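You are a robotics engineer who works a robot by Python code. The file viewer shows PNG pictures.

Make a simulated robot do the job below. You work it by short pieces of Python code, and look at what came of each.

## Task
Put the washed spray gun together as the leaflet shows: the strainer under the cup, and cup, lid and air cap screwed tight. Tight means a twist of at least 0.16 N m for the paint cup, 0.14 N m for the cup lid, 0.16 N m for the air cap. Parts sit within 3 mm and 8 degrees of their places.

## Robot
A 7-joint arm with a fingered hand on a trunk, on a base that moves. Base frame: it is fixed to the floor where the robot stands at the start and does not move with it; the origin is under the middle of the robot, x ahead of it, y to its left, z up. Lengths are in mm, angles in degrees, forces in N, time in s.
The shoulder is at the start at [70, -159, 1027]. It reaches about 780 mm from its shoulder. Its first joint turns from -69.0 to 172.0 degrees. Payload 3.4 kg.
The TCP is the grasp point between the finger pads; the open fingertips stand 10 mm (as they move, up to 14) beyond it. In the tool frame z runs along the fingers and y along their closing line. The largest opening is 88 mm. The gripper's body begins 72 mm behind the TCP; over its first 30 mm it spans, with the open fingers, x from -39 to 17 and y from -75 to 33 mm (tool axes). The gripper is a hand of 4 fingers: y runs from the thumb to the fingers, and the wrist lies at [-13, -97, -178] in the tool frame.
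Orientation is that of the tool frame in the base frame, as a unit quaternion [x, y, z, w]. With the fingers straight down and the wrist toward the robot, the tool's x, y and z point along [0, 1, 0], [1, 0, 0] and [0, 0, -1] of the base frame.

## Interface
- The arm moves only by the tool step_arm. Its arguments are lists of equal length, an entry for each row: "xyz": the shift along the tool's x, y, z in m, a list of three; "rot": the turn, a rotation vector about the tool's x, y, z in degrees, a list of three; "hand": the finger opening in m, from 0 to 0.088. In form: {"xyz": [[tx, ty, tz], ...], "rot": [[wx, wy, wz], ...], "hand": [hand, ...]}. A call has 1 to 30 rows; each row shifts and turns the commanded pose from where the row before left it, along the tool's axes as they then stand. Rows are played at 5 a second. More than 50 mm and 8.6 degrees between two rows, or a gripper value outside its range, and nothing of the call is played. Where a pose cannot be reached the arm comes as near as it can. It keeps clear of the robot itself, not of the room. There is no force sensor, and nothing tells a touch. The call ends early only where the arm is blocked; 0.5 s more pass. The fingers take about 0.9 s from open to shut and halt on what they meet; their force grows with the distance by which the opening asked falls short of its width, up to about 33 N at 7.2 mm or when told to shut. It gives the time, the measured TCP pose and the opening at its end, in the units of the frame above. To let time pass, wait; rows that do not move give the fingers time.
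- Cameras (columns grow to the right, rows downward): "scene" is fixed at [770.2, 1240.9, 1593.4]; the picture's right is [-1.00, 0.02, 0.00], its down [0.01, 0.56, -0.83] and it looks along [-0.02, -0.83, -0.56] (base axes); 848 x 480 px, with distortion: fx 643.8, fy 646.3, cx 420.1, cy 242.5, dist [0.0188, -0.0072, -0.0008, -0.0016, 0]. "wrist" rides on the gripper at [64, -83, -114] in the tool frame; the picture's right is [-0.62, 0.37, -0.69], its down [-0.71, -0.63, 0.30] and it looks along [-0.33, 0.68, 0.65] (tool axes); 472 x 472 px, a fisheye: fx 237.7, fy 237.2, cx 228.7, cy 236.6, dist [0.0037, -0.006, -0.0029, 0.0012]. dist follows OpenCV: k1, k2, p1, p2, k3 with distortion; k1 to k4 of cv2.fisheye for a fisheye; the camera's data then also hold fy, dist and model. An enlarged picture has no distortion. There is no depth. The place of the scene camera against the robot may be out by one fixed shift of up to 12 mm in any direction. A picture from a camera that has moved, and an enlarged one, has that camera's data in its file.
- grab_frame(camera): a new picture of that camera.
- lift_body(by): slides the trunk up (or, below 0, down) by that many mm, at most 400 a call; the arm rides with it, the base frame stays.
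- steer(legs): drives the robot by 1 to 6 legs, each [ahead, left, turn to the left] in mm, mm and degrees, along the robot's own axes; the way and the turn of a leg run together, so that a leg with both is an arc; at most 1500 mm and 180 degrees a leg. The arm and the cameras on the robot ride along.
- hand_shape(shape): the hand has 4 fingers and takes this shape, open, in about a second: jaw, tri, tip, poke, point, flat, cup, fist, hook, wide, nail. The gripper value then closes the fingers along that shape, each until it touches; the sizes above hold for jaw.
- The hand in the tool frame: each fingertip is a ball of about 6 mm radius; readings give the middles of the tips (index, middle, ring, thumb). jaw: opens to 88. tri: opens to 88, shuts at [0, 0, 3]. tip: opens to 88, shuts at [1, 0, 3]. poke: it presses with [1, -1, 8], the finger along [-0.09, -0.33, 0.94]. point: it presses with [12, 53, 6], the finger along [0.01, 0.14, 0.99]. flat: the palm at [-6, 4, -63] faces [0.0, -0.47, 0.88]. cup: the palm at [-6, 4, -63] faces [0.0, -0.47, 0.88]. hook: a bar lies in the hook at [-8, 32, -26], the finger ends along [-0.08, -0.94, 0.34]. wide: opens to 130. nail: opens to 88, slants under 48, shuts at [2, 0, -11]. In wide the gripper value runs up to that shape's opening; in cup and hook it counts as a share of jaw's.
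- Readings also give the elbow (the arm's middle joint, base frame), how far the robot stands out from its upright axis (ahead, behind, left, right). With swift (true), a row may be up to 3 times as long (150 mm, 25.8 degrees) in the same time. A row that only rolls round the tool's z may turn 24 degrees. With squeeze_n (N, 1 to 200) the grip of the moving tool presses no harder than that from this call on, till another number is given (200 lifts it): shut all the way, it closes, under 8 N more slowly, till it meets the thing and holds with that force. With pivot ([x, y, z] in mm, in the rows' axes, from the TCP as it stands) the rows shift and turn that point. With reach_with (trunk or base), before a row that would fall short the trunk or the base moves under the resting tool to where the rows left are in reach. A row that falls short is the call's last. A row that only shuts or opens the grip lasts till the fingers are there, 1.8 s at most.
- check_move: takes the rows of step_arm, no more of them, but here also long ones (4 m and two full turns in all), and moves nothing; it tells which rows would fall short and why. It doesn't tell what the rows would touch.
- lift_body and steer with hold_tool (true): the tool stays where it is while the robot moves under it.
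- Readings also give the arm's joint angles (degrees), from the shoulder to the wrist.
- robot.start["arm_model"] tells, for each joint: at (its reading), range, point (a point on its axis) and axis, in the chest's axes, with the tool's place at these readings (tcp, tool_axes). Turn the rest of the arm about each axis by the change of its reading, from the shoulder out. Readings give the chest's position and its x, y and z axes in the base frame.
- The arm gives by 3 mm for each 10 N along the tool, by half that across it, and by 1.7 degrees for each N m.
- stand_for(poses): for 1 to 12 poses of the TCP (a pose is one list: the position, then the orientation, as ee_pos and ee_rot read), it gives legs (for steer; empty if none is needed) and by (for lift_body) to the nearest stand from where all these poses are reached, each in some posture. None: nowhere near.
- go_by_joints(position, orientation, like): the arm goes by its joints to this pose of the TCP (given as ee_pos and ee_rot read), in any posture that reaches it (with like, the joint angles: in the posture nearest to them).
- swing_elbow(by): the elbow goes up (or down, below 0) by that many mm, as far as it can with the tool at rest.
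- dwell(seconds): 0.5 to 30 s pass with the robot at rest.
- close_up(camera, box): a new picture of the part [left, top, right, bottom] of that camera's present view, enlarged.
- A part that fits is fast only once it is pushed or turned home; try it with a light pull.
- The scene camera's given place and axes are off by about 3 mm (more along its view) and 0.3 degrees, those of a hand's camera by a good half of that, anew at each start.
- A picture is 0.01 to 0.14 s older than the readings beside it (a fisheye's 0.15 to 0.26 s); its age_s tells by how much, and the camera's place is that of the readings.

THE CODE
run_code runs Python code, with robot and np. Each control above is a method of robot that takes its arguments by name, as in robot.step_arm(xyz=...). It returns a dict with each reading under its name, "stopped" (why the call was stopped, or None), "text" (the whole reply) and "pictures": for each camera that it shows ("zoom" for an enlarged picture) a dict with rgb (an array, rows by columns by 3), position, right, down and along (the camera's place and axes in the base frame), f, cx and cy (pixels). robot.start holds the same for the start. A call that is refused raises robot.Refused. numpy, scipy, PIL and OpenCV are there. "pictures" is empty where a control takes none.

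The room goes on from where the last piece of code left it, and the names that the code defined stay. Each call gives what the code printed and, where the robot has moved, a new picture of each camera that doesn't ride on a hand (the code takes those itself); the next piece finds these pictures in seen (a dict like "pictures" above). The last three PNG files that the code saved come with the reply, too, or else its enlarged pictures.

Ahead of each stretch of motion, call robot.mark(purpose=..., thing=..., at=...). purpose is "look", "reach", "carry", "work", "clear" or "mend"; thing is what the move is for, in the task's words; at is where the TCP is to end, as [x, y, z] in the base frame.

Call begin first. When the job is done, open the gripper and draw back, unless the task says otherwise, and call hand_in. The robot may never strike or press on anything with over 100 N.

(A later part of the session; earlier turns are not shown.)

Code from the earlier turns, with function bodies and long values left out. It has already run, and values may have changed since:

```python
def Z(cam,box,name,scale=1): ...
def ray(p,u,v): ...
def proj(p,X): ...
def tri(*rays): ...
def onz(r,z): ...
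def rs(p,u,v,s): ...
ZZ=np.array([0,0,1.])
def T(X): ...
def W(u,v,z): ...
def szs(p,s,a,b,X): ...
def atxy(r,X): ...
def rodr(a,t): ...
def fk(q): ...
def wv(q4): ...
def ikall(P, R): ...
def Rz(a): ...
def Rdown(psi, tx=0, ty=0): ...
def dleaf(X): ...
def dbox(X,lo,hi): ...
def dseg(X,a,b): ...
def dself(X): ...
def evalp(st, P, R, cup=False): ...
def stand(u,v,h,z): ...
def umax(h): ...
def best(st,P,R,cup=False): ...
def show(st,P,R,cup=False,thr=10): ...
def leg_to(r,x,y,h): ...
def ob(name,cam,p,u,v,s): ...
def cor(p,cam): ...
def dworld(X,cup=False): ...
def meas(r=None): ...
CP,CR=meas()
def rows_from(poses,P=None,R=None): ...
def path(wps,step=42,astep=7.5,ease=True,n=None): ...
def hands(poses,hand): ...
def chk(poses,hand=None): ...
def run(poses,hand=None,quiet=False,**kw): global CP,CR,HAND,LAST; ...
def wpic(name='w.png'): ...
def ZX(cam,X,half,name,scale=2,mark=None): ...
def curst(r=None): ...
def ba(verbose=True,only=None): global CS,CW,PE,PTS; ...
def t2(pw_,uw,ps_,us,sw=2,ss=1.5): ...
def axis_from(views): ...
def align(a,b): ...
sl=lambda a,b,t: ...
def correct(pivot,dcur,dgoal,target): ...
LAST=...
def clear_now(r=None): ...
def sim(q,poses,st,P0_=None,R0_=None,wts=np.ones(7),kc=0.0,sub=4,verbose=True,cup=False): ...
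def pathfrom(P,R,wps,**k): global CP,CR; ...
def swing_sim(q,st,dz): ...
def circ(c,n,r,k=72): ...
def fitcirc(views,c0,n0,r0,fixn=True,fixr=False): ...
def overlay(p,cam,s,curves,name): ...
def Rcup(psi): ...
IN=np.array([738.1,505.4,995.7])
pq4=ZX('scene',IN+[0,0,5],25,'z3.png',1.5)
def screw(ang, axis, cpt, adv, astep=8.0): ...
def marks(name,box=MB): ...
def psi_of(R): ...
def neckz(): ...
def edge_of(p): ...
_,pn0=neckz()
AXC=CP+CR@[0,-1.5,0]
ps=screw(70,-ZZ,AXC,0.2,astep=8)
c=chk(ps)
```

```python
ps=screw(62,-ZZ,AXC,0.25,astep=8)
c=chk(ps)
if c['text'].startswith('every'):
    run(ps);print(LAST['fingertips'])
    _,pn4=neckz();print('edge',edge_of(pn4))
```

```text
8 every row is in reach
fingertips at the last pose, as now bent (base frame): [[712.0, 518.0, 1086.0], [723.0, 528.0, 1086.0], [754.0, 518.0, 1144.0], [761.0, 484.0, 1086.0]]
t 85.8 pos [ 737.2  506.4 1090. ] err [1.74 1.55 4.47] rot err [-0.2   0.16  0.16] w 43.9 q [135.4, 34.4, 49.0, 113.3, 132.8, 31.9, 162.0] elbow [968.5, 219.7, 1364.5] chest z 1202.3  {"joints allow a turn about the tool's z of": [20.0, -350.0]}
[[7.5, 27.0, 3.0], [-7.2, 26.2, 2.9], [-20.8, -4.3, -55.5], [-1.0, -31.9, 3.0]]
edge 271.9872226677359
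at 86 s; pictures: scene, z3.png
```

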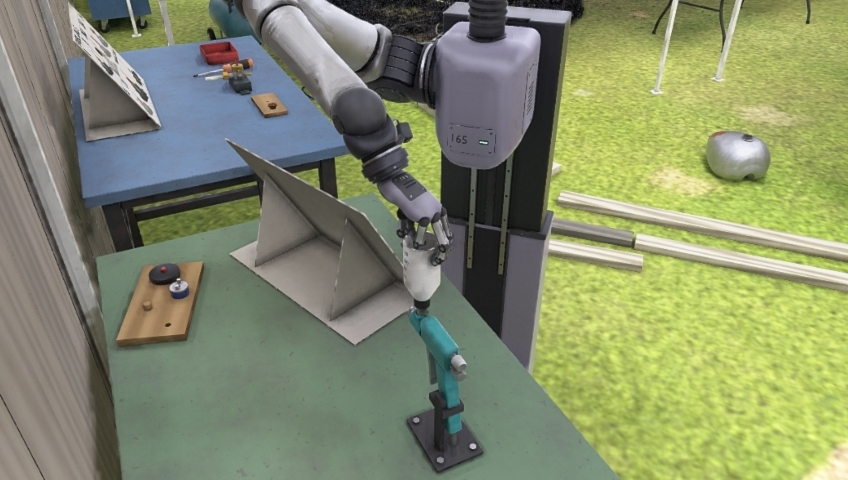

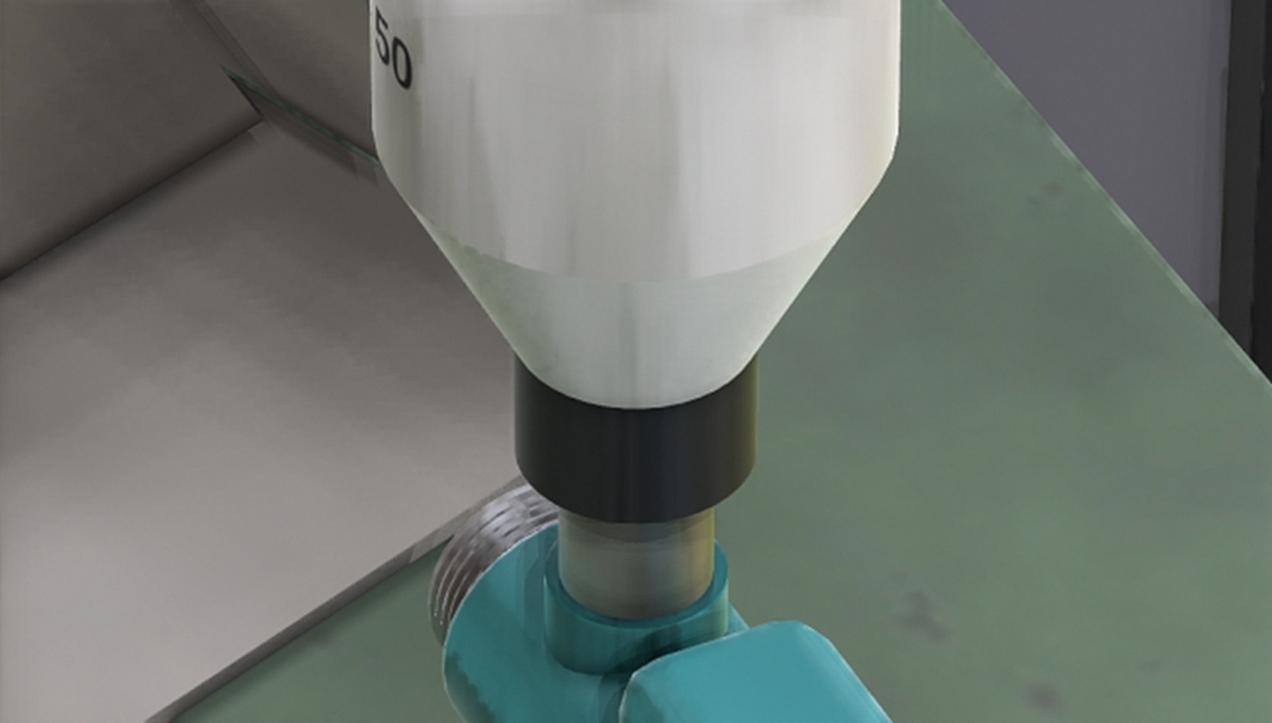

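```python
def regrip(back,zc,opn=0.076,near=0.064,sq=12,cy=1.4):
    psi=psi_of(CR);Pm=np.array([AXC[0],AXC[1],zc])
    n=int(np.ceil(back/16))+1;w=np.ones(n);w[0]=.5;w[-1]=.5
    ps=[(Pm,Rdown(psi))]+[(Pm,Rdown(psi+a)) for a in np.cumsum(w)/w.sum()*back]
    Rf=ps[-1][1];ps.append((Pm+Rf@[0,cy,0],Rf))
    hs=[opn]*(len(ps)-3)+[(opn+near)/2,near,near]
    c=chk(ps,hs)
    if not c['text'].startswith('every'): return False
    run([(CP,CR)],opn,quiet=True)
    if not run(ps,hs): return False
    run([(CP,CR)],0.0,squeeze_n=sq);print(LAST['fingertips']);return True
AXC=np.array([736.6,504.0,0])
if regrip(272,CP[2]+1.0):
    _,pn5=neckz();print('edge',edge_of(pn5))
    AXC=CP+CR@[0,-1.5,0]
    ps=screw(72,-ZZ,AXC,0.6,astep=8)
    run(ps);print(LAST['fingertips'])
    _,pn6=neckz();print('edge',edge_of(pn6),'deg',(edge_of(pn6)-edge_of(pn5))/0.0215)
```

```text
20 every row is in reach
fingertips at the last pose, as now bent (base frame): [[751.0, 531.0, 1087.0], [761.0, 521.0, 1087.0], [753.0, 489.0, 1145.0], [719.0, 481.0, 1087.0]]
t 87.1 pos [ 737.7  504.7 1089.9] err [ 2.24 -0.15  4.37] rot err [-0.1  -0.05  0.31] w 78.2 q [135.5, 34.4, 49.0, 113.4, 132.8, 32.0, 162.0] elbow [970.1, 216.8, 1364.1] chest z 1202.3  {"joints allow a turn about the tool's z of": [20.0, -350.0]}
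t 91.7 pos [ 739.5  505.1 1091.9] err [2.   0.03 5.37] rot err [-0.12 -0.32  0.13] w 65.2 q [133.9, 18.3, 61.5, 118.2, 86.6, 74.8, -66.4] elbow [904.8, 267.4, 1385.8] chest z 1204.6  {"joints allow a turn about the tool's z of": [300.0, -80.0]}
t 93.4 pos [ 740.4  506.2 1091.1] err [2.9  1.13 4.57] rot err [ 0.03 -0.25 -0.13] w 48.7 q [133.9, 18.2, 61.5, 118.2, 86.6, 74.9, -66.3] elbow [904.8, 267.4, 1385.8] chest z 1204.6  {"joints allow a turn about the tool's z of": [300.0, -80.0]}
[[6.3, 28.2, 3.7], [-7.5, 27.8, 2.5], [-21.4, -5.7, -48.3], [0.0, -30.5, 2.8]]
edge 272.01813707131777
t 95.7 pos [ 740.   503.3 1090.3] err [ 2.07 -0.06  4.37] rot err [-0.13 -0.22  0.08] w 45.8 q [128.0, -0.7, 57.8, 87.1, 120.4, 101.6, -20.7] elbow [828.9, 322.6, 1363.1] chest z 1204.6  {"joints allow a turn about the tool's z of": [220.0, -150.0]}
[[6.7, 27.1, 4.3], [-5.8, 26.8, 2.7], [-20.5, -4.5, -55.3], [0.0, -30.5, 2.8]]
edge 273.6379140701869 deg 75.33846506368168
at 96 s; pictures: scene, z3.png
```

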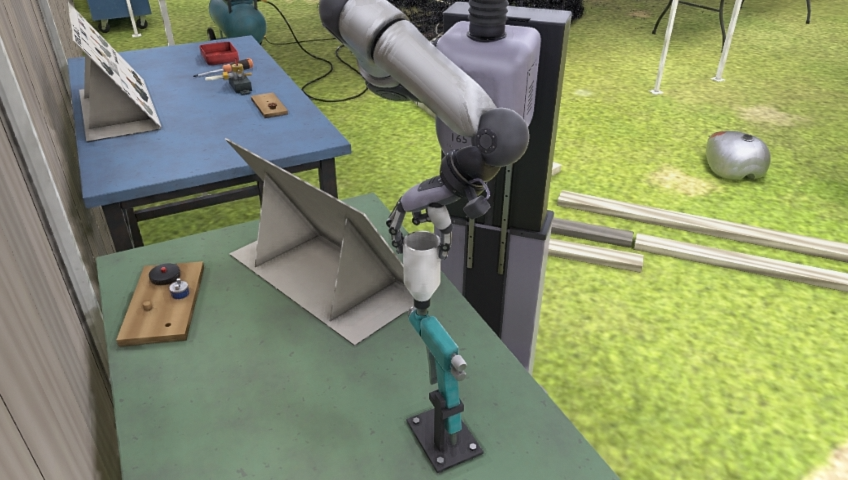

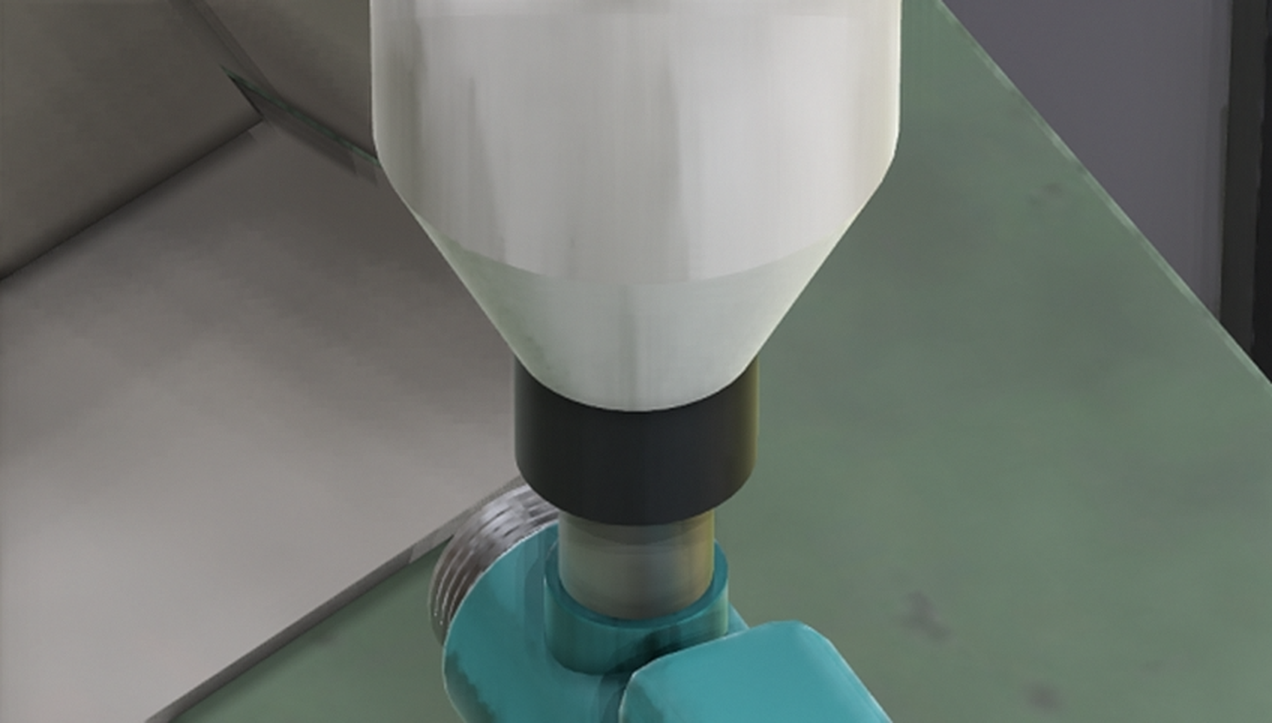

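```python
e0=edge_of(pn6)
for a in (64,64,64):
    ps=screw(a,-ZZ,AXC,0.27,astep=8)
    if not chk(ps)['text'].startswith('every'): break
    run(ps);print(LAST['fingertips'])
    _,pn=neckz();e1=edge_of(pn);got=(e1-e0)/0.0215;print('edge',e1,'deg',got);e0=e1
    if got<a-10: break
m8=marks('z1.png')
```

```text
8 every row is in reach
fingertips at the last pose, as now bent (base frame): [[748.0, 477.0, 1086.0], [734.0, 476.0, 1086.0], [717.0, 506.0, 1144.0], [737.0, 534.0, 1086.0]]
t 97.8 pos [ 737.2  503.7 1089.9] err [0.56 1.27 4.24] rot err [-0.35  0.22  0.02] w 45.5 q [120.8, -0.8, 51.8, 66.8, 150.7, 107.3, 24.5] elbow [836.6, 339.5, 1332.2] chest z 1204.6  {"joints allow a turn about the tool's z of": [160.0, -210.0]}
[[6.7, 27.1, 4.3], [-5.8, 26.8, 2.7], [-20.2, -2.8, -55.2], [0.5, -31.4, 3.0]]
edge 274.9675544794189 deg 61.84373996427704
8 every row is in reach
fingertips at the last pose, as now bent (base frame): [[717.0, 484.0, 1085.0], [710.0, 496.0, 1086.0], [729.0, 523.0, 1144.0], [765.0, 518.0, 1087.0]]
t 99.9 pos [ 736.6  504.  1088.7] err [1.36 0.83 3.31] rot err [-0.31 -0.08  0.  ] w 45.3 q [112.3, 23.2, 69.1, 80.9, 149.4, 83.4, 86.6] elbow [942.1, 300.4, 1297.6] chest z 1202.7  {"joints allow a turn about the tool's z of": [100.0, -280.0]}
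[[6.7, 27.1, 4.3], [-6.5, 26.4, 3.1], [-20.2, -2.8, -55.2], [-0.9, -32.2, 2.9]]
edge 276.26514534093997 deg 60.353063326562186
8 every row is in reach
fingertips at the last pose, as now bent (base frame): [[711.0, 515.0, 1085.0], [720.0, 526.0, 1086.0], [751.0, 521.0, 1145.0], [764.0, 488.0, 1087.0]]
t 102.1 pos [ 737.2  505.6 1089.3] err [1.91 0.84 4.18] rot err [-0.16  0.3   0.05] w 44.6 q [130.6, 36.3, 53.7, 110.2, 136.1, 37.6, 150.7] elbow [981.1, 226.5, 1347.2] chest z 1202.5  {"joints allow a turn about the tool's z of": [30.0, -340.0]}
[[6.7, 27.1, 4.3], [-7.5, 27.1, 3.1], [-20.2, -2.8, -55.2], [-0.1, -32.0, 3.2]]
edge 277.67439738014707 deg 65.54660647474901
at 102 s; pictures: scene, z3.png, z1.png
```

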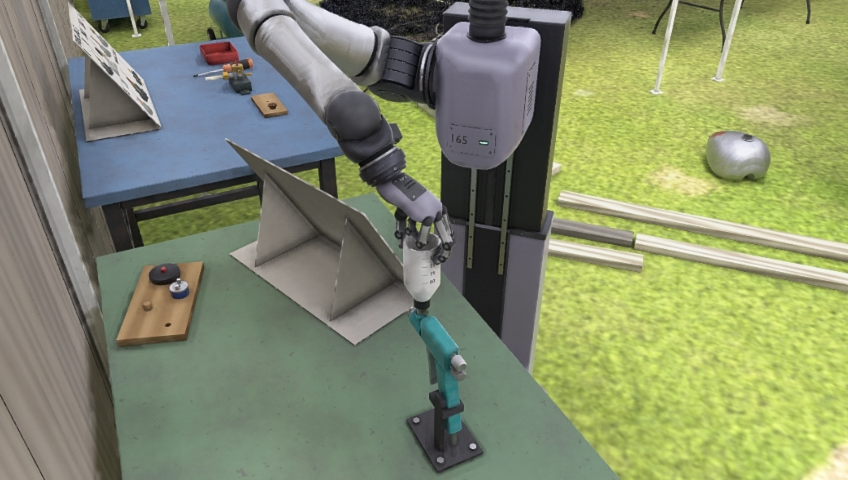

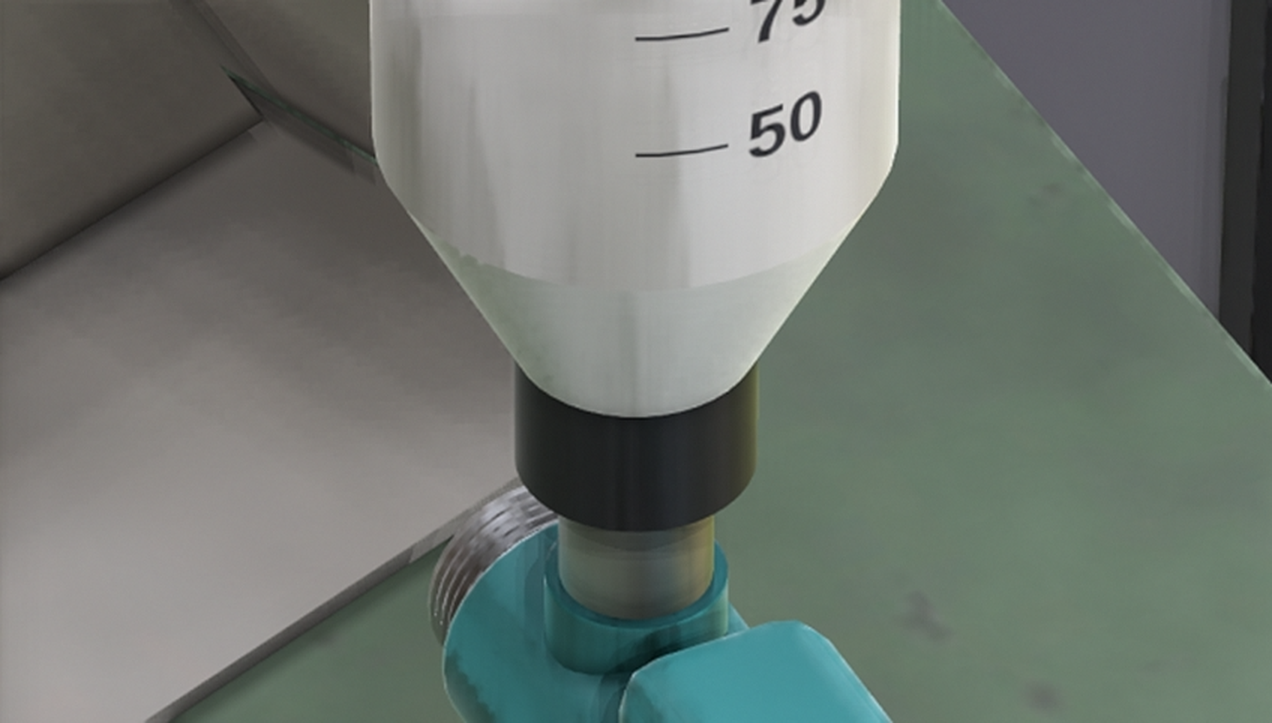

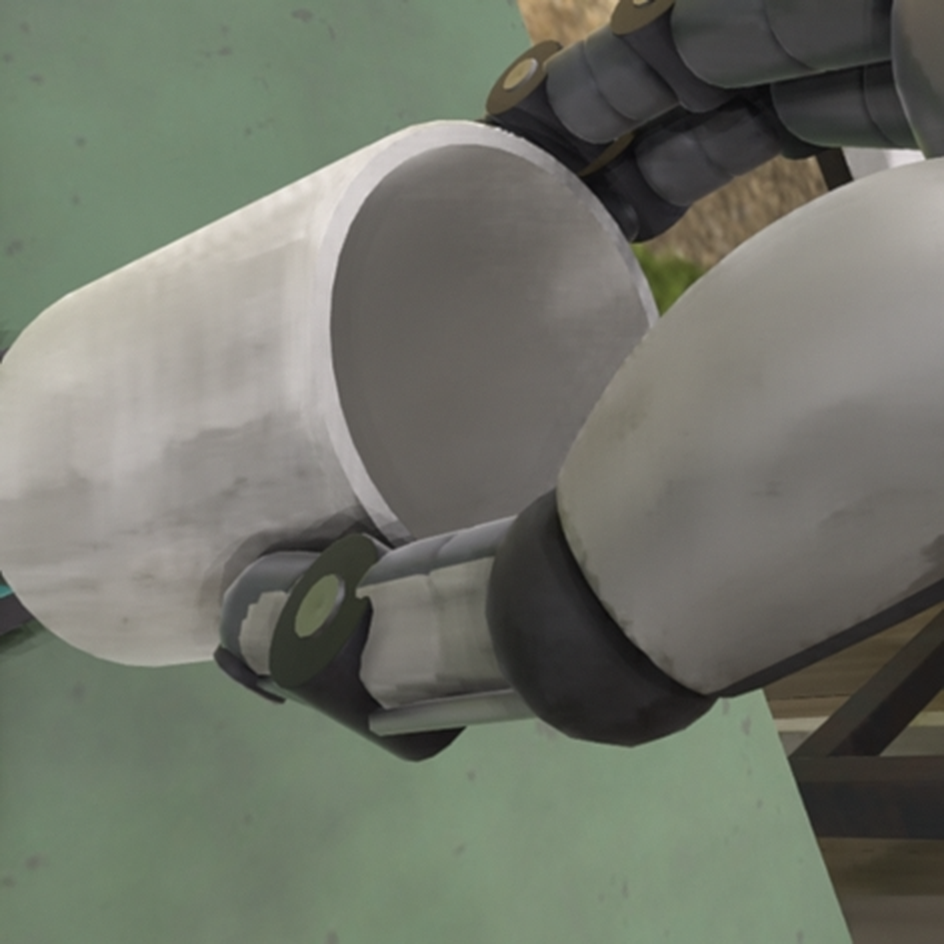

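```python
AXC=np.array([736.6,504.0,0]);print(psi_of(CR))
if regrip(304,CP[2]-0.5):
    _,pn=neckz();e0=edge_of(pn);print('edge',e0)
    AXC=CP+CR@[0,-1.5,0]
    for a in (56,80,80,80):
        ps=screw(a,-ZZ,AXC,a/240+0.05,astep=8)
        if not chk(ps)['text'].startswith('every'): break
        run(ps);print(LAST['fingertips'])
        _,pn=neckz();e1=edge_of(pn);got=(e1-e0)/0.0215;print('edge',e1,'deg',got);e0=e1
        if got<a-10: break
    m8=marks('z1.png')
```

```text
145.99597004627103
22 every row is in reach
fingertips at the last pose, as now bent (base frame): [[732.0, 533.0, 1085.0], [746.0, 533.0, 1086.0], [759.0, 503.0, 1144.0], [739.0, 474.0, 1086.0]]
t 103.5 pos [ 738.   504.5 1090.5] err [ 2.71 -0.26  5.38] rot err [-0.31  0.09  0.21] w 79.4 q [130.7, 36.3, 53.7, 110.2, 136.1, 37.8, 150.7] elbow [978.0, 227.2, 1344.5] chest z 1203.4  {"joints allow a turn about the tool's z of": [30.0, -340.0]}
t 108.5 pos [ 738.7  506.5 1089.9] err [2.1  1.1  5.28] rot err [ 0.11 -0.23 -0.23] w 62.8 q [134.3, 31.9, 57.9, 124.2, 80.1, 51.0, -104.5] elbow [958.8, 228.4, 1365.9] chest z 1203.9  {"joints allow a turn about the tool's z of": [340.0, -40.0]}
t 110.0 pos [ 738.7  507.  1089.9] err [2.1  1.6  5.28] rot err [-0.   -0.23 -0.11] w 48.4 q [134.3, 31.8, 57.9, 124.1, 80.1, 51.0, -104.4] elbow [958.8, 228.4, 1365.9] chest z 1203.9  {"joints allow a turn about the tool's z of": [340.0, -40.0]}
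[[6.8, 27.8, 2.7], [-8.2, 29.1, 2.8], [-20.9, -6.4, -46.0], [-0.5, -33.4, 1.8]]
edge 277.74830077602354
7 every row is in reach
fingertips at the last pose, as now bent (base frame): [[759.0, 527.0, 1086.0], [768.0, 515.0, 1086.0], [746.0, 485.0, 1136.0], [712.0, 487.0, 1087.0]]
t 111.9 pos [ 739.9  506.1 1088.7] err [2.06 1.36 4.37] rot err [-0.1   0.05  0.05] w 44.6 q [136.5, 11.1, 58.7, 112.7, 95.9, 78.6, -55.3] elbow [873.4, 276.6, 1394.9] chest z 1204.5  {"joints allow a turn about the tool's z of": [280.0, -90.0]}
[[8.5, 27.4, 3.1], [-6.4, 27.9, 3.3], [-21.1, -4.3, -55.8], [-0.3, -31.2, 3.6]]
edge 278.86442666666665 deg 51.91283212293509
10 every row is in reach
fingertips at the last pose, as now bent (base frame): [[764.0, 490.0, 1086.0], [754.0, 478.0, 1086.0], [722.0, 492.0, 1144.0], [718.0, 526.0, 1086.0]]
t 114.8 pos [ 739.7  504.  1088.2] err [2.06 1.18 4.25] rot err [-0.21 -0.09 -0.05] w 44.6 q [126.8, -4.3, 52.3, 76.7, 134.7, 105.0, -6.9] elbow [813.9, 328.8, 1359.0] chest z 1204.5  {"joints allow a turn about the tool's z of": [200.0, -170.0]}
[[8.5, 27.4, 3.1], [-8.0, 27.5, 3.1], [-21.0, -3.1, -55.3], [-0.3, -31.2, 3.6]]
edge 280.5948043548561 deg 80.48268317160164
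10 every row is in reach
fingertips at the last pose, as now bent (base frame): [[729.0, 477.0, 1086.0], [715.0, 485.0, 1086.0], [723.0, 518.0, 1144.0], [756.0, 528.0, 1086.0]]
t 117.3 pos [ 738.4  503.2 1088.2] err [2.68 0.51 4.63] rot err [-0.4  -0.11 -0.11] w 44.0 q [116.5, 12.5, 59.7, 72.2, 155.6, 95.1, 61.8] elbow [896.9, 321.3, 1316.5] chest z 1204.5  {"joints allow a turn about the tool's z of": [120.0, -250.0]}
[[8.5, 27.4, 3.1], [-7.5, 27.2, 2.8], [-21.0, -3.1, -55.3], [-0.3, -31.2, 3.6]]
edge 282.3411801797068 deg 81.22678255119544
10 every row is in reach
fingertips at the last pose, as now bent (base frame): [[710.0, 510.0, 1086.0], [716.0, 523.0, 1086.0], [749.0, 523.0, 1144.0], [765.0, 491.0, 1086.0]]
t 119.8 pos [ 738.1  505.4 1088.7] err [2.85 0.84 5.52] rot err [-0.12  0.19  0.01] w 43.7 q [127.7, 36.3, 56.0, 107.2, 140.8, 42.4, 139.4] elbow [978.2, 231.4, 1338.6] chest z 1204.0  {"joints allow a turn about the tool's z of": [40.0, -330.0]}
[[7.4, 27.5, 4.7], [-6.7, 28.1, 4.5], [-21.0, -3.1, -55.3], [-0.3, -31.2, 3.6]]
edge 284.02872425782294 deg 78.490422237961
at 120 s; pictures: scene, z3.png, z1.png
```

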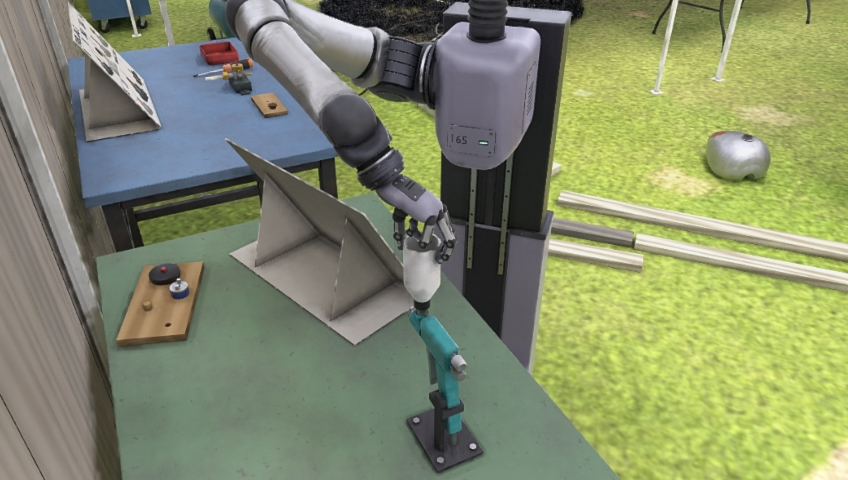

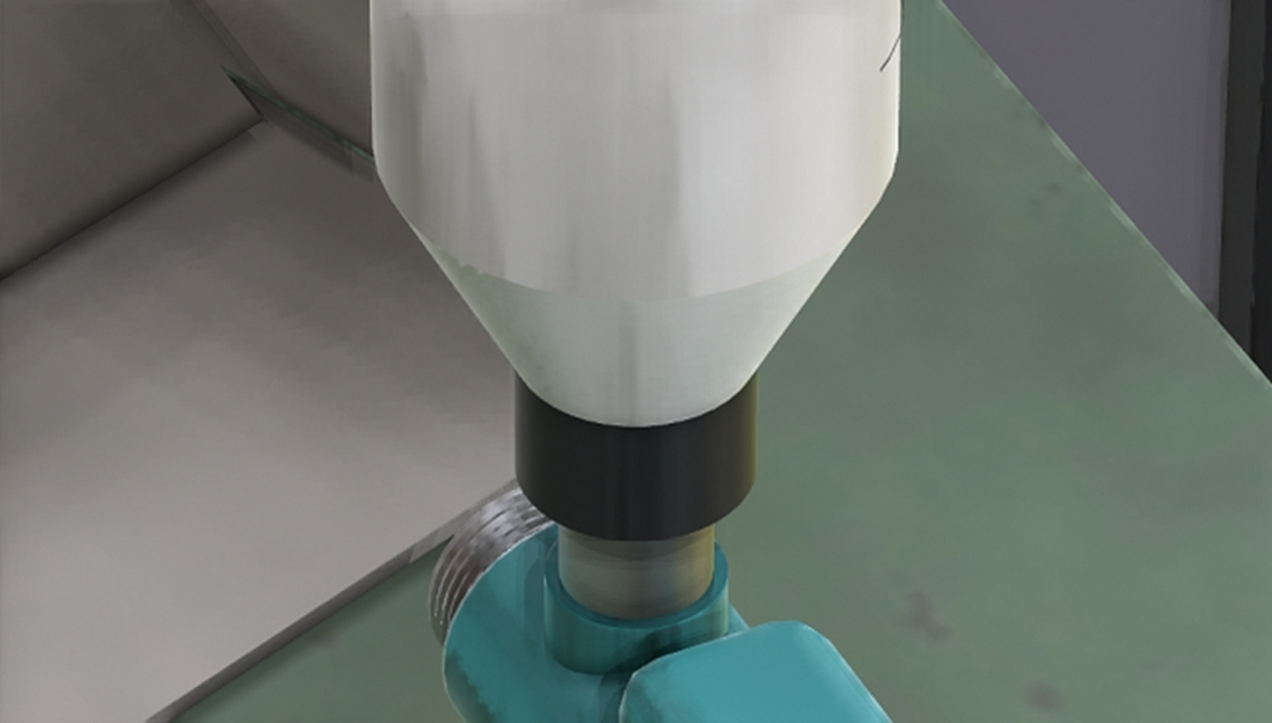

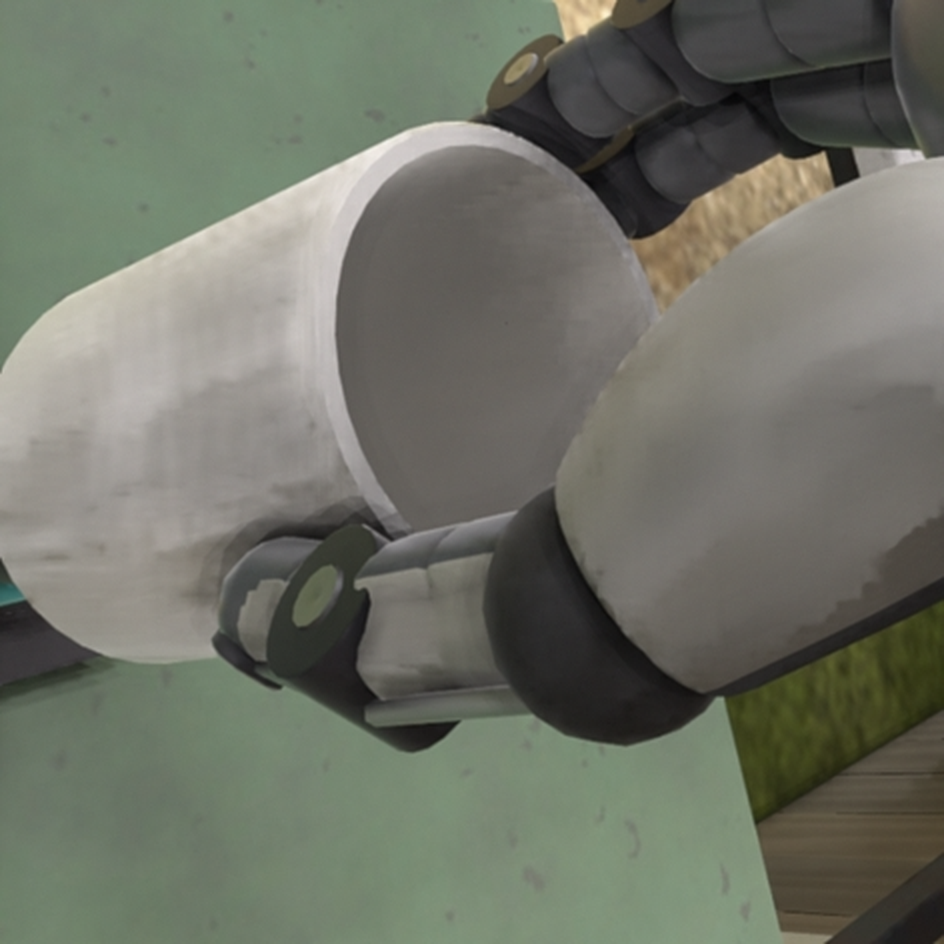

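```python
AXC=np.array([736.6,504.0,0]);print(psi_of(CR))
if regrip(272,CP[2]-1.0):
    _,pn=neckz();e0=edge_of(pn);print('edge',e0)
    AXC=CP+CR@[0,-1.5,0]
    for a in (56,72,72,72):
        ps=screw(a,-ZZ,AXC,a/240+0.05,astep=8)
        if not chk(ps)['text'].startswith('every'): break
        run(ps);print(LAST['fingertips'])
        _,pn=neckz();e1=edge_of(pn);got=(e1-e0)/0.0215;print('edge',e1,'deg',got);e0=e1
        if got<a-10: break
    m8=marks('z1.png')
```

```text
153.99597004627108
20 every row is in reach
fingertips at the last pose, as now bent (base frame): [[743.0, 534.0, 1084.0], [757.0, 528.0, 1084.0], [757.0, 494.0, 1143.0], [727.0, 477.0, 1085.0]]
t 121.6 pos [ 737.5  504.6 1088.9] err [2.25 0.04 5.72] rot err [-0.12  0.19  0.01] w 77.0 q [127.8, 36.2, 56.0, 107.2, 140.8, 42.4, 139.5] elbow [978.7, 231.8, 1336.9] chest z 1203.6  {"joints allow a turn about the tool's z of": [40.0, -330.0]}
t 126.2 pos [ 739.5  506.3 1088.3] err [2.33 1.02 6.12] rot err [ 0.06 -0.25 -0.01] w 64.4 q [135.9, 23.1, 58.6, 122.3, 82.0, 64.0, -79.0] elbow [924.7, 250.2, 1387.4] chest z 1205.1  {"joints allow a turn about the tool's z of": [310.0, -60.0]}
t 127.7 pos [ 739.3  506.5 1088. ] err [2.13 1.22 5.82] rot err [ 0.06 -0.25 -0.01] w 45.9 q [135.9, 23.0, 58.6, 122.3, 82.0, 64.0, -78.9] elbow [922.5, 248.6, 1386.7] chest z 1205.1  {"joints allow a turn about the tool's z of": [310.0, -60.0]}
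[[6.9, 27.4, 2.4], [-7.5, 27.9, 2.8], [-21.0, -4.5, -49.0], [-0.6, -31.0, 3.0]]
edge 284.0645625633097
7 every row is in reach
fingertips at the last pose, as now bent (base frame): [[767.0, 516.0, 1085.0], [769.0, 502.0, 1085.0], [739.0, 483.0, 1137.0], [710.0, 499.0, 1085.0]]
t 130.0 pos [ 740.   506.3 1087.9] err [1.96 2.13 6.  ] rot err [ 0.    0.   -0.02] w 44.7 q [134.0, 4.2, 58.1, 102.4, 107.0, 88.6, -40.2] elbow [845.9, 296.0, 1390.2] chest z 1205.1  {"joints allow a turn about the tool's z of": [260.0, -120.0]}
[[7.0, 26.8, 3.1], [-7.1, 28.1, 3.4], [-20.9, -3.2, -54.6], [-0.6, -31.0, 3.0]]
edge 285.18660439443795 deg 52.18799214549902
9 every row is in reach
fingertips at the last pose, as now bent (base frame): [[758.0, 483.0, 1085.0], [747.0, 475.0, 1085.0], [719.0, 496.0, 1143.0], [725.0, 530.0, 1085.0]]
t 132.3 pos [ 739.4  504.  1087.5] err [2.14 1.42 5.95] rot err [-0.22 -0.53  0.02] w 44.6 q [124.5, -4.0, 51.1, 71.8, 141.8, 107.0, 4.9] elbow [818.3, 335.4, 1346.3] chest z 1204.0  {"joints allow a turn about the tool's z of": [180.0, -190.0]}
[[7.0, 26.8, 3.1], [-6.5, 27.3, 3.6], [-20.9, -3.2, -54.6], [-0.6, -31.0, 3.0]]
edge 286.68935389925576 deg 69.89532580547971
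9 every row is in reach
fingertips at the last pose, as now bent (base frame): [[724.0, 479.0, 1085.0], [714.0, 489.0, 1085.0], [725.0, 520.0, 1143.0], [759.0, 526.0, 1085.0]]
t 134.6 pos [ 738.2  504.1 1087.6] err [2.68 1.27 6.4 ] rot err [ 0.02 -0.26 -0.05] w 44.3 q [115.3, 16.3, 62.7, 75.4, 153.8, 90.9, 70.1] elbow [914.4, 318.7, 1313.9] chest z 1204.8  {"joints allow a turn about the tool's z of": [110.0, -260.0]}
[[7.0, 26.8, 3.1], [-6.5, 27.3, 3.6], [-20.9, -3.2, -54.6], [-1.2, -30.4, 2.5]]
edge 288.36777913294156 deg 78.06628993887443
9 every row is in reach
fingertips at the last pose, as now bent (base frame): [[710.0, 510.0, 1085.0], [716.0, 523.0, 1085.0], [749.0, 522.0, 1143.0], [766.0, 492.0, 1085.0]]
t 137.0 pos [ 736.5  505.1 1087.4] err [1.29 0.53 6.55] rot err [0.1  0.06 0.52] w 43.1 q [127.2, 36.4, 56.5, 107.2, 140.1, 42.5, 139.5] elbow [981.4, 229.8, 1334.4] chest z 1202.5  {"joints allow a turn about the tool's z of": [40.0, -330.0]}
[[9.3, 26.1, 3.8], [-8.0, 28.0, 3.2], [-20.9, -3.2, -54.6], [-3.2, -30.9, 2.8]]
edge 289.6975593667546 deg 61.850243433164636
at 137 s; pictures: scene, z3.png, z1.png
```

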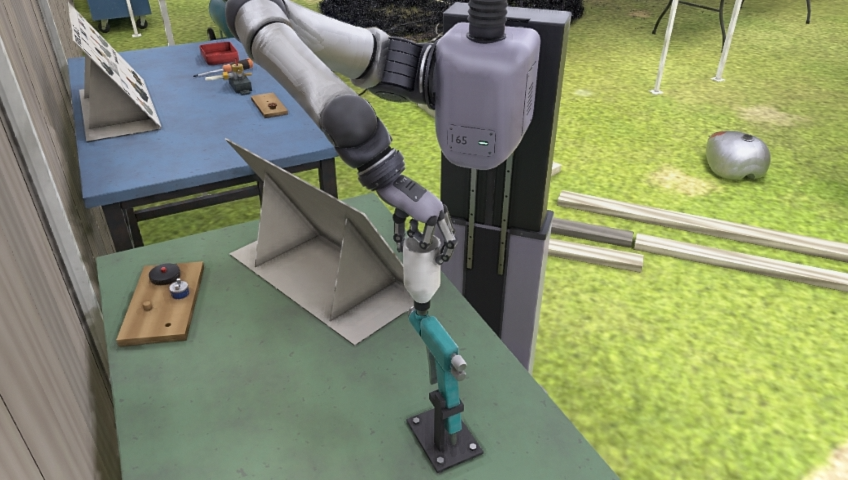

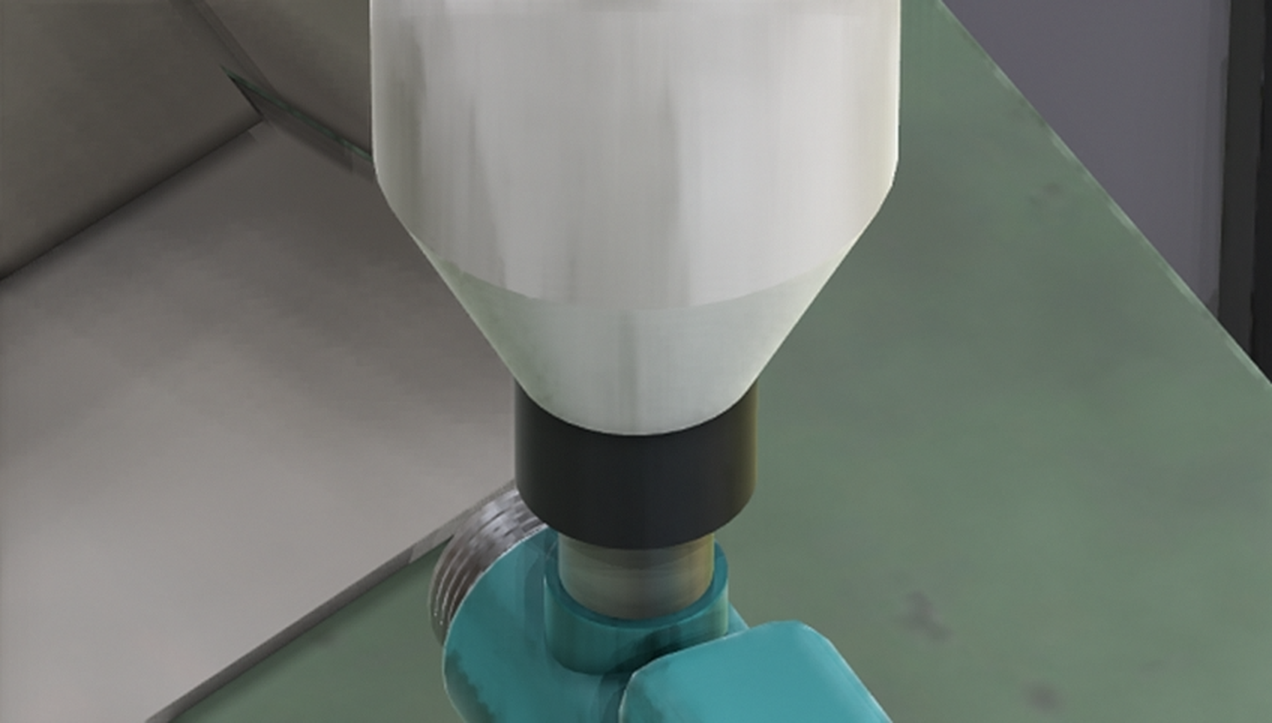

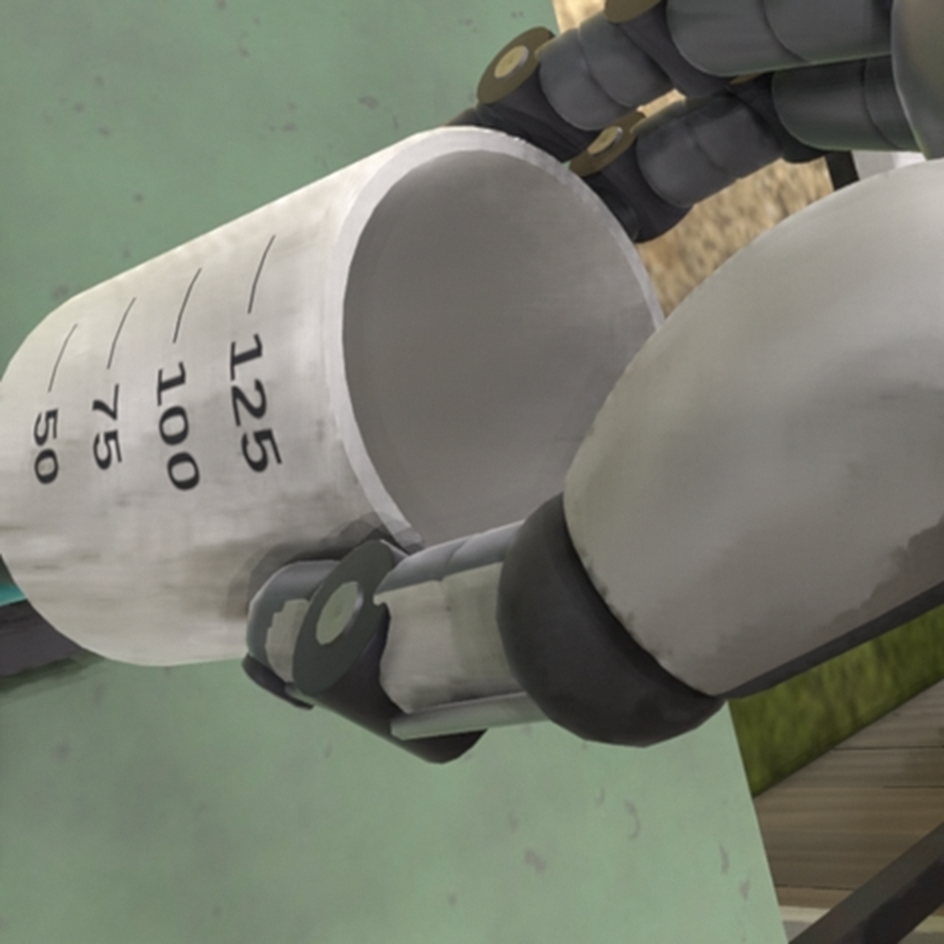

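```python
def mark_az(p,uv,s=2,r=25.75):
    o,d=rs(cor(p,'w'),*uv,s);a=d[:2]@d[:2];b=(o[:2]-IN[:2])@d[:2];c=(o[:2]-IN[:2])@(o[:2]-IN[:2])-r*r
    X=o+d*(-b-np.sqrt(b*b-a*c))/a;return np.degrees(np.arctan2(X[1]-IN[1],X[0]-IN[0])),X[2]
print(mark_az(m8,(250,313)))
ps=screw(14,-ZZ,AXC,0.0,astep=4)
run(ps);print(LAST['fingertips'])
_,pn=neckz();e1=edge_of(pn);print('edge',e1,'deg',(e1-e0)/0.0215);e0=e1
m9=marks('z1.png')
```

```text
(np.float64(-85.16455811778248), np.float64(1085.9115230774926))
t 138.3 pos [ 736.8  505.6 1087.7] err [1.39 0.73 6.85] rot err [0.16 0.2  0.83] w 42.6 q [135.5, 34.4, 48.5, 113.0, 136.3, 32.1, 156.3] elbow [969.7, 218.4, 1362.5] chest z 1202.5  {"joints allow a turn about the tool's z of": [30.0, -350.0]}
[[8.4, 26.3, 3.8], [-8.0, 28.0, 3.2], [-20.9, -3.2, -54.6], [-3.4, -31.0, 2.7]]
edge 289.74399005996435 deg 2.1595671260345544
at 138 s; pictures: scene, z3.png, z1.png
```

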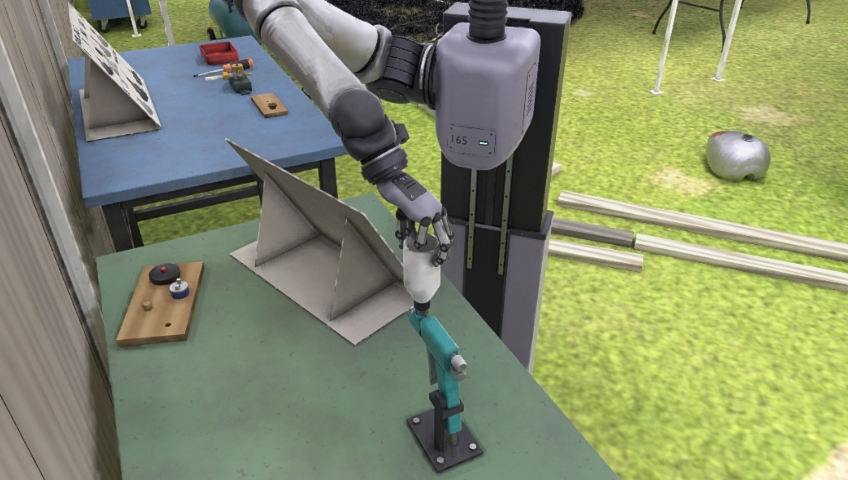

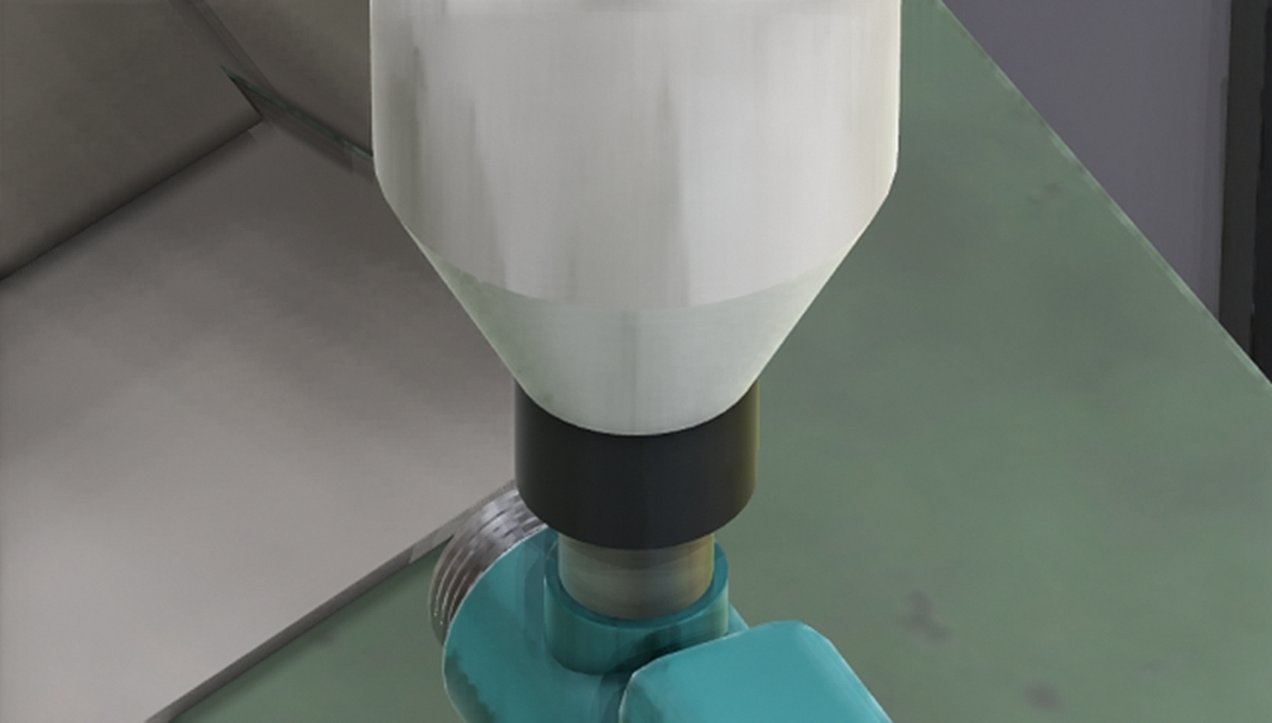

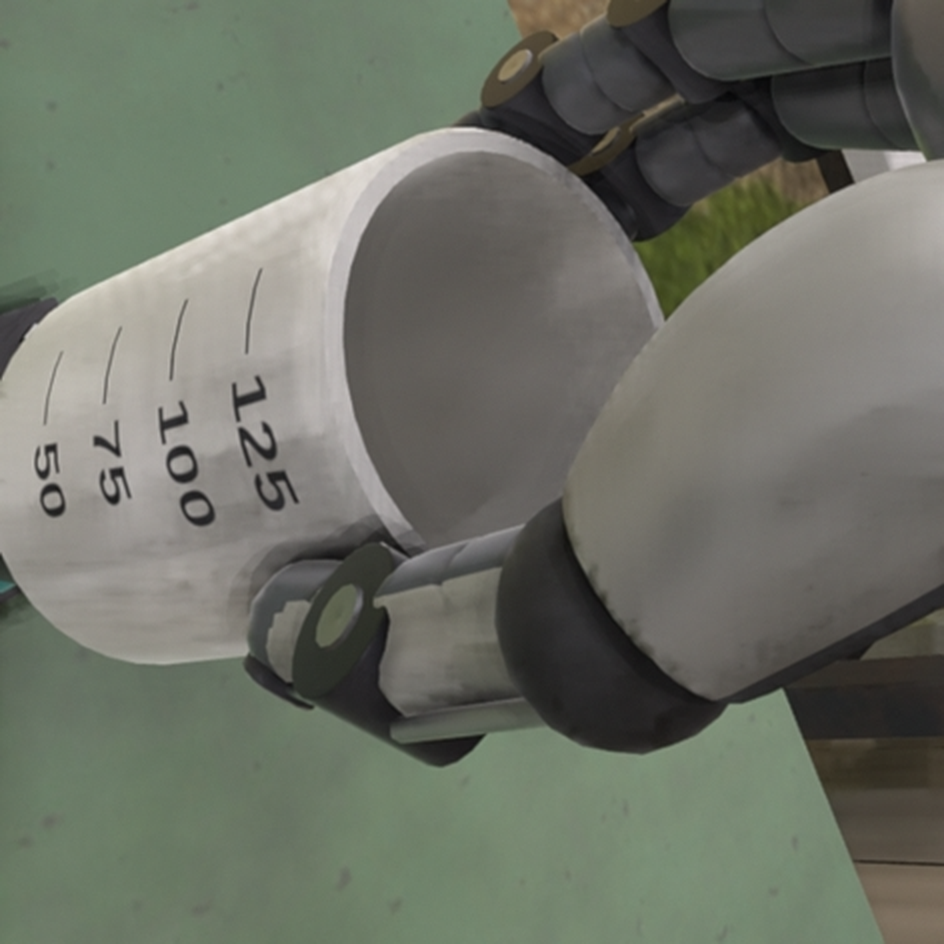

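```python
print(mark_az(m9,(247,353)),psi_of(CR))
st=curst();LID=np.array([1258.0,162.5,801.5]);OFF=np.array([2.,1.5,5.])
psi0=psi_of(CR)-360
for psl in (-30,-10,15):
    RL=Rdown(psl);pre=LID+[0,0,60]
    f=lambda t:Rdown(psi0+(psl-psi0)*t)
    ps=path([(CP+[0,0,25],f(.01)),(CP+[10,0,50],f(.12)),([830,490,1150],f(.38)),([1020,410,1125],f(.66)),([1200,250,1010],f(.92)),(pre-OFF,RL)],step=44,astep=8.2)
    dn=pathfrom(pre,RL,[(LID+[0,0,3],RL)],step=20)
    print(psl,len(ps));o=sim(LAST['joint angles'],ps+dn,st,verbose=5)
```

```text
(np.float64(-92.22238168559362), np.float64(1086.149129948183)) 139.99597004627105
-30 28
[136.  35.  51. 112. 138.  36. 155.] [ 969.  216. 1365.] world 255 self 126 err 0.0
[120.  35.  68.  90. 149.  71. 110.] [ 979.  250. 1317.] world 229 self 125 err 0.0
[115.  32.  72.  71. 146. 109.  69.] [ 973.  267. 1303.] world 222 self 120 err 0.0
[132.  35.  36.  74. 134. 115.   5.] [ 977.  225. 1348.] world 203 self 128 err 0.0
[135.  73.  42.  96.  78. 114. -40.] [1047.   83. 1258.] world 186 self 180 err 0.0
[130. 104.  36.  96.  43.  85. -73.] [1021.  -23. 1154.] world 77 self 186 err 0.0
[131.  95.  14.  86.  46.  64. -65.] [1034.    1. 1169.] world 53 self 188 err 0.0
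[123.  82.   6.  84.  55.  52. -54.] [1048.   46. 1202.] world 73 self 187 err 0.0
-10 30
[136.  35.  51. 111. 138.  36. 155.] [ 969.  216. 1365.] world 254 self 127 err 0.0
[120.  34.  68.  90. 149.  71. 110.] [ 978.  252. 1316.] world 229 self 124 err 0.0
[115.  29.  73.  71. 147. 107.  71.] [ 964.  277. 1303.] world 222 self 114 err 0.0
[132.  28.  38.  73. 139. 115.   9.] [ 955.  246. 1356.] world 232 self 116 err 0.0
[136.  61.  43.  96.  91. 115. -33.] [1035.  128. 1298.] world 215 self 168 err 0.0
[135. 106.  45. 107.  42.  95. -87.] [1018.  -27. 1147.] world 105 self 186 err 0.0
[130. 115.  35.  95.  34.  65. -98.] [ 991.  -57. 1118.] world 26 self 172 err 0.0
[137. 113.  20.  88.  31.  58. -91.] [ 998.  -42. 1111.] world 8 self 177 err 0.0
15 33
[136.  35.  51. 111. 138.  36. 155.] [ 969.  216. 1364.] world 254 self 127 err 0.0
[120.  34.  68.  91. 149.  70. 111.] [ 976.  254. 1316.] world 229 self 123 err 0.0
[114.  27.  73.  72. 147. 105.  74.] [ 955.  286. 1303.] world 222 self 110 err 0.0
[131.  22.  41.  71. 145. 115.  15.] [ 932.  267. 1360.] world 251 self 103 err 0.0
[134.  47.  46.  93. 104. 115. -24.] [1009.  180. 1331.] world 240 self 149 err 0.0
[138.  91.  49. 113.  56. 106. -79.] [1043.   21. 1203.] world 168 self 188 err 0.0
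[ 129.  123.   48.  102.   39.   63. -126.] [ 969.  -76. 1103.] world 43 self 162 err 0.0
[ 133.  123.   35.   90.   39.   46. -130.] [ 968.  -70. 1090.] world 11 self 161 err 0.0
[ 136.  123.   31.   87.   37.   44. -129.] [ 969.  -65. 1085.] world 16 self 162 err 0.0
at 138 s; pictures: none, as the robot has not moved
```

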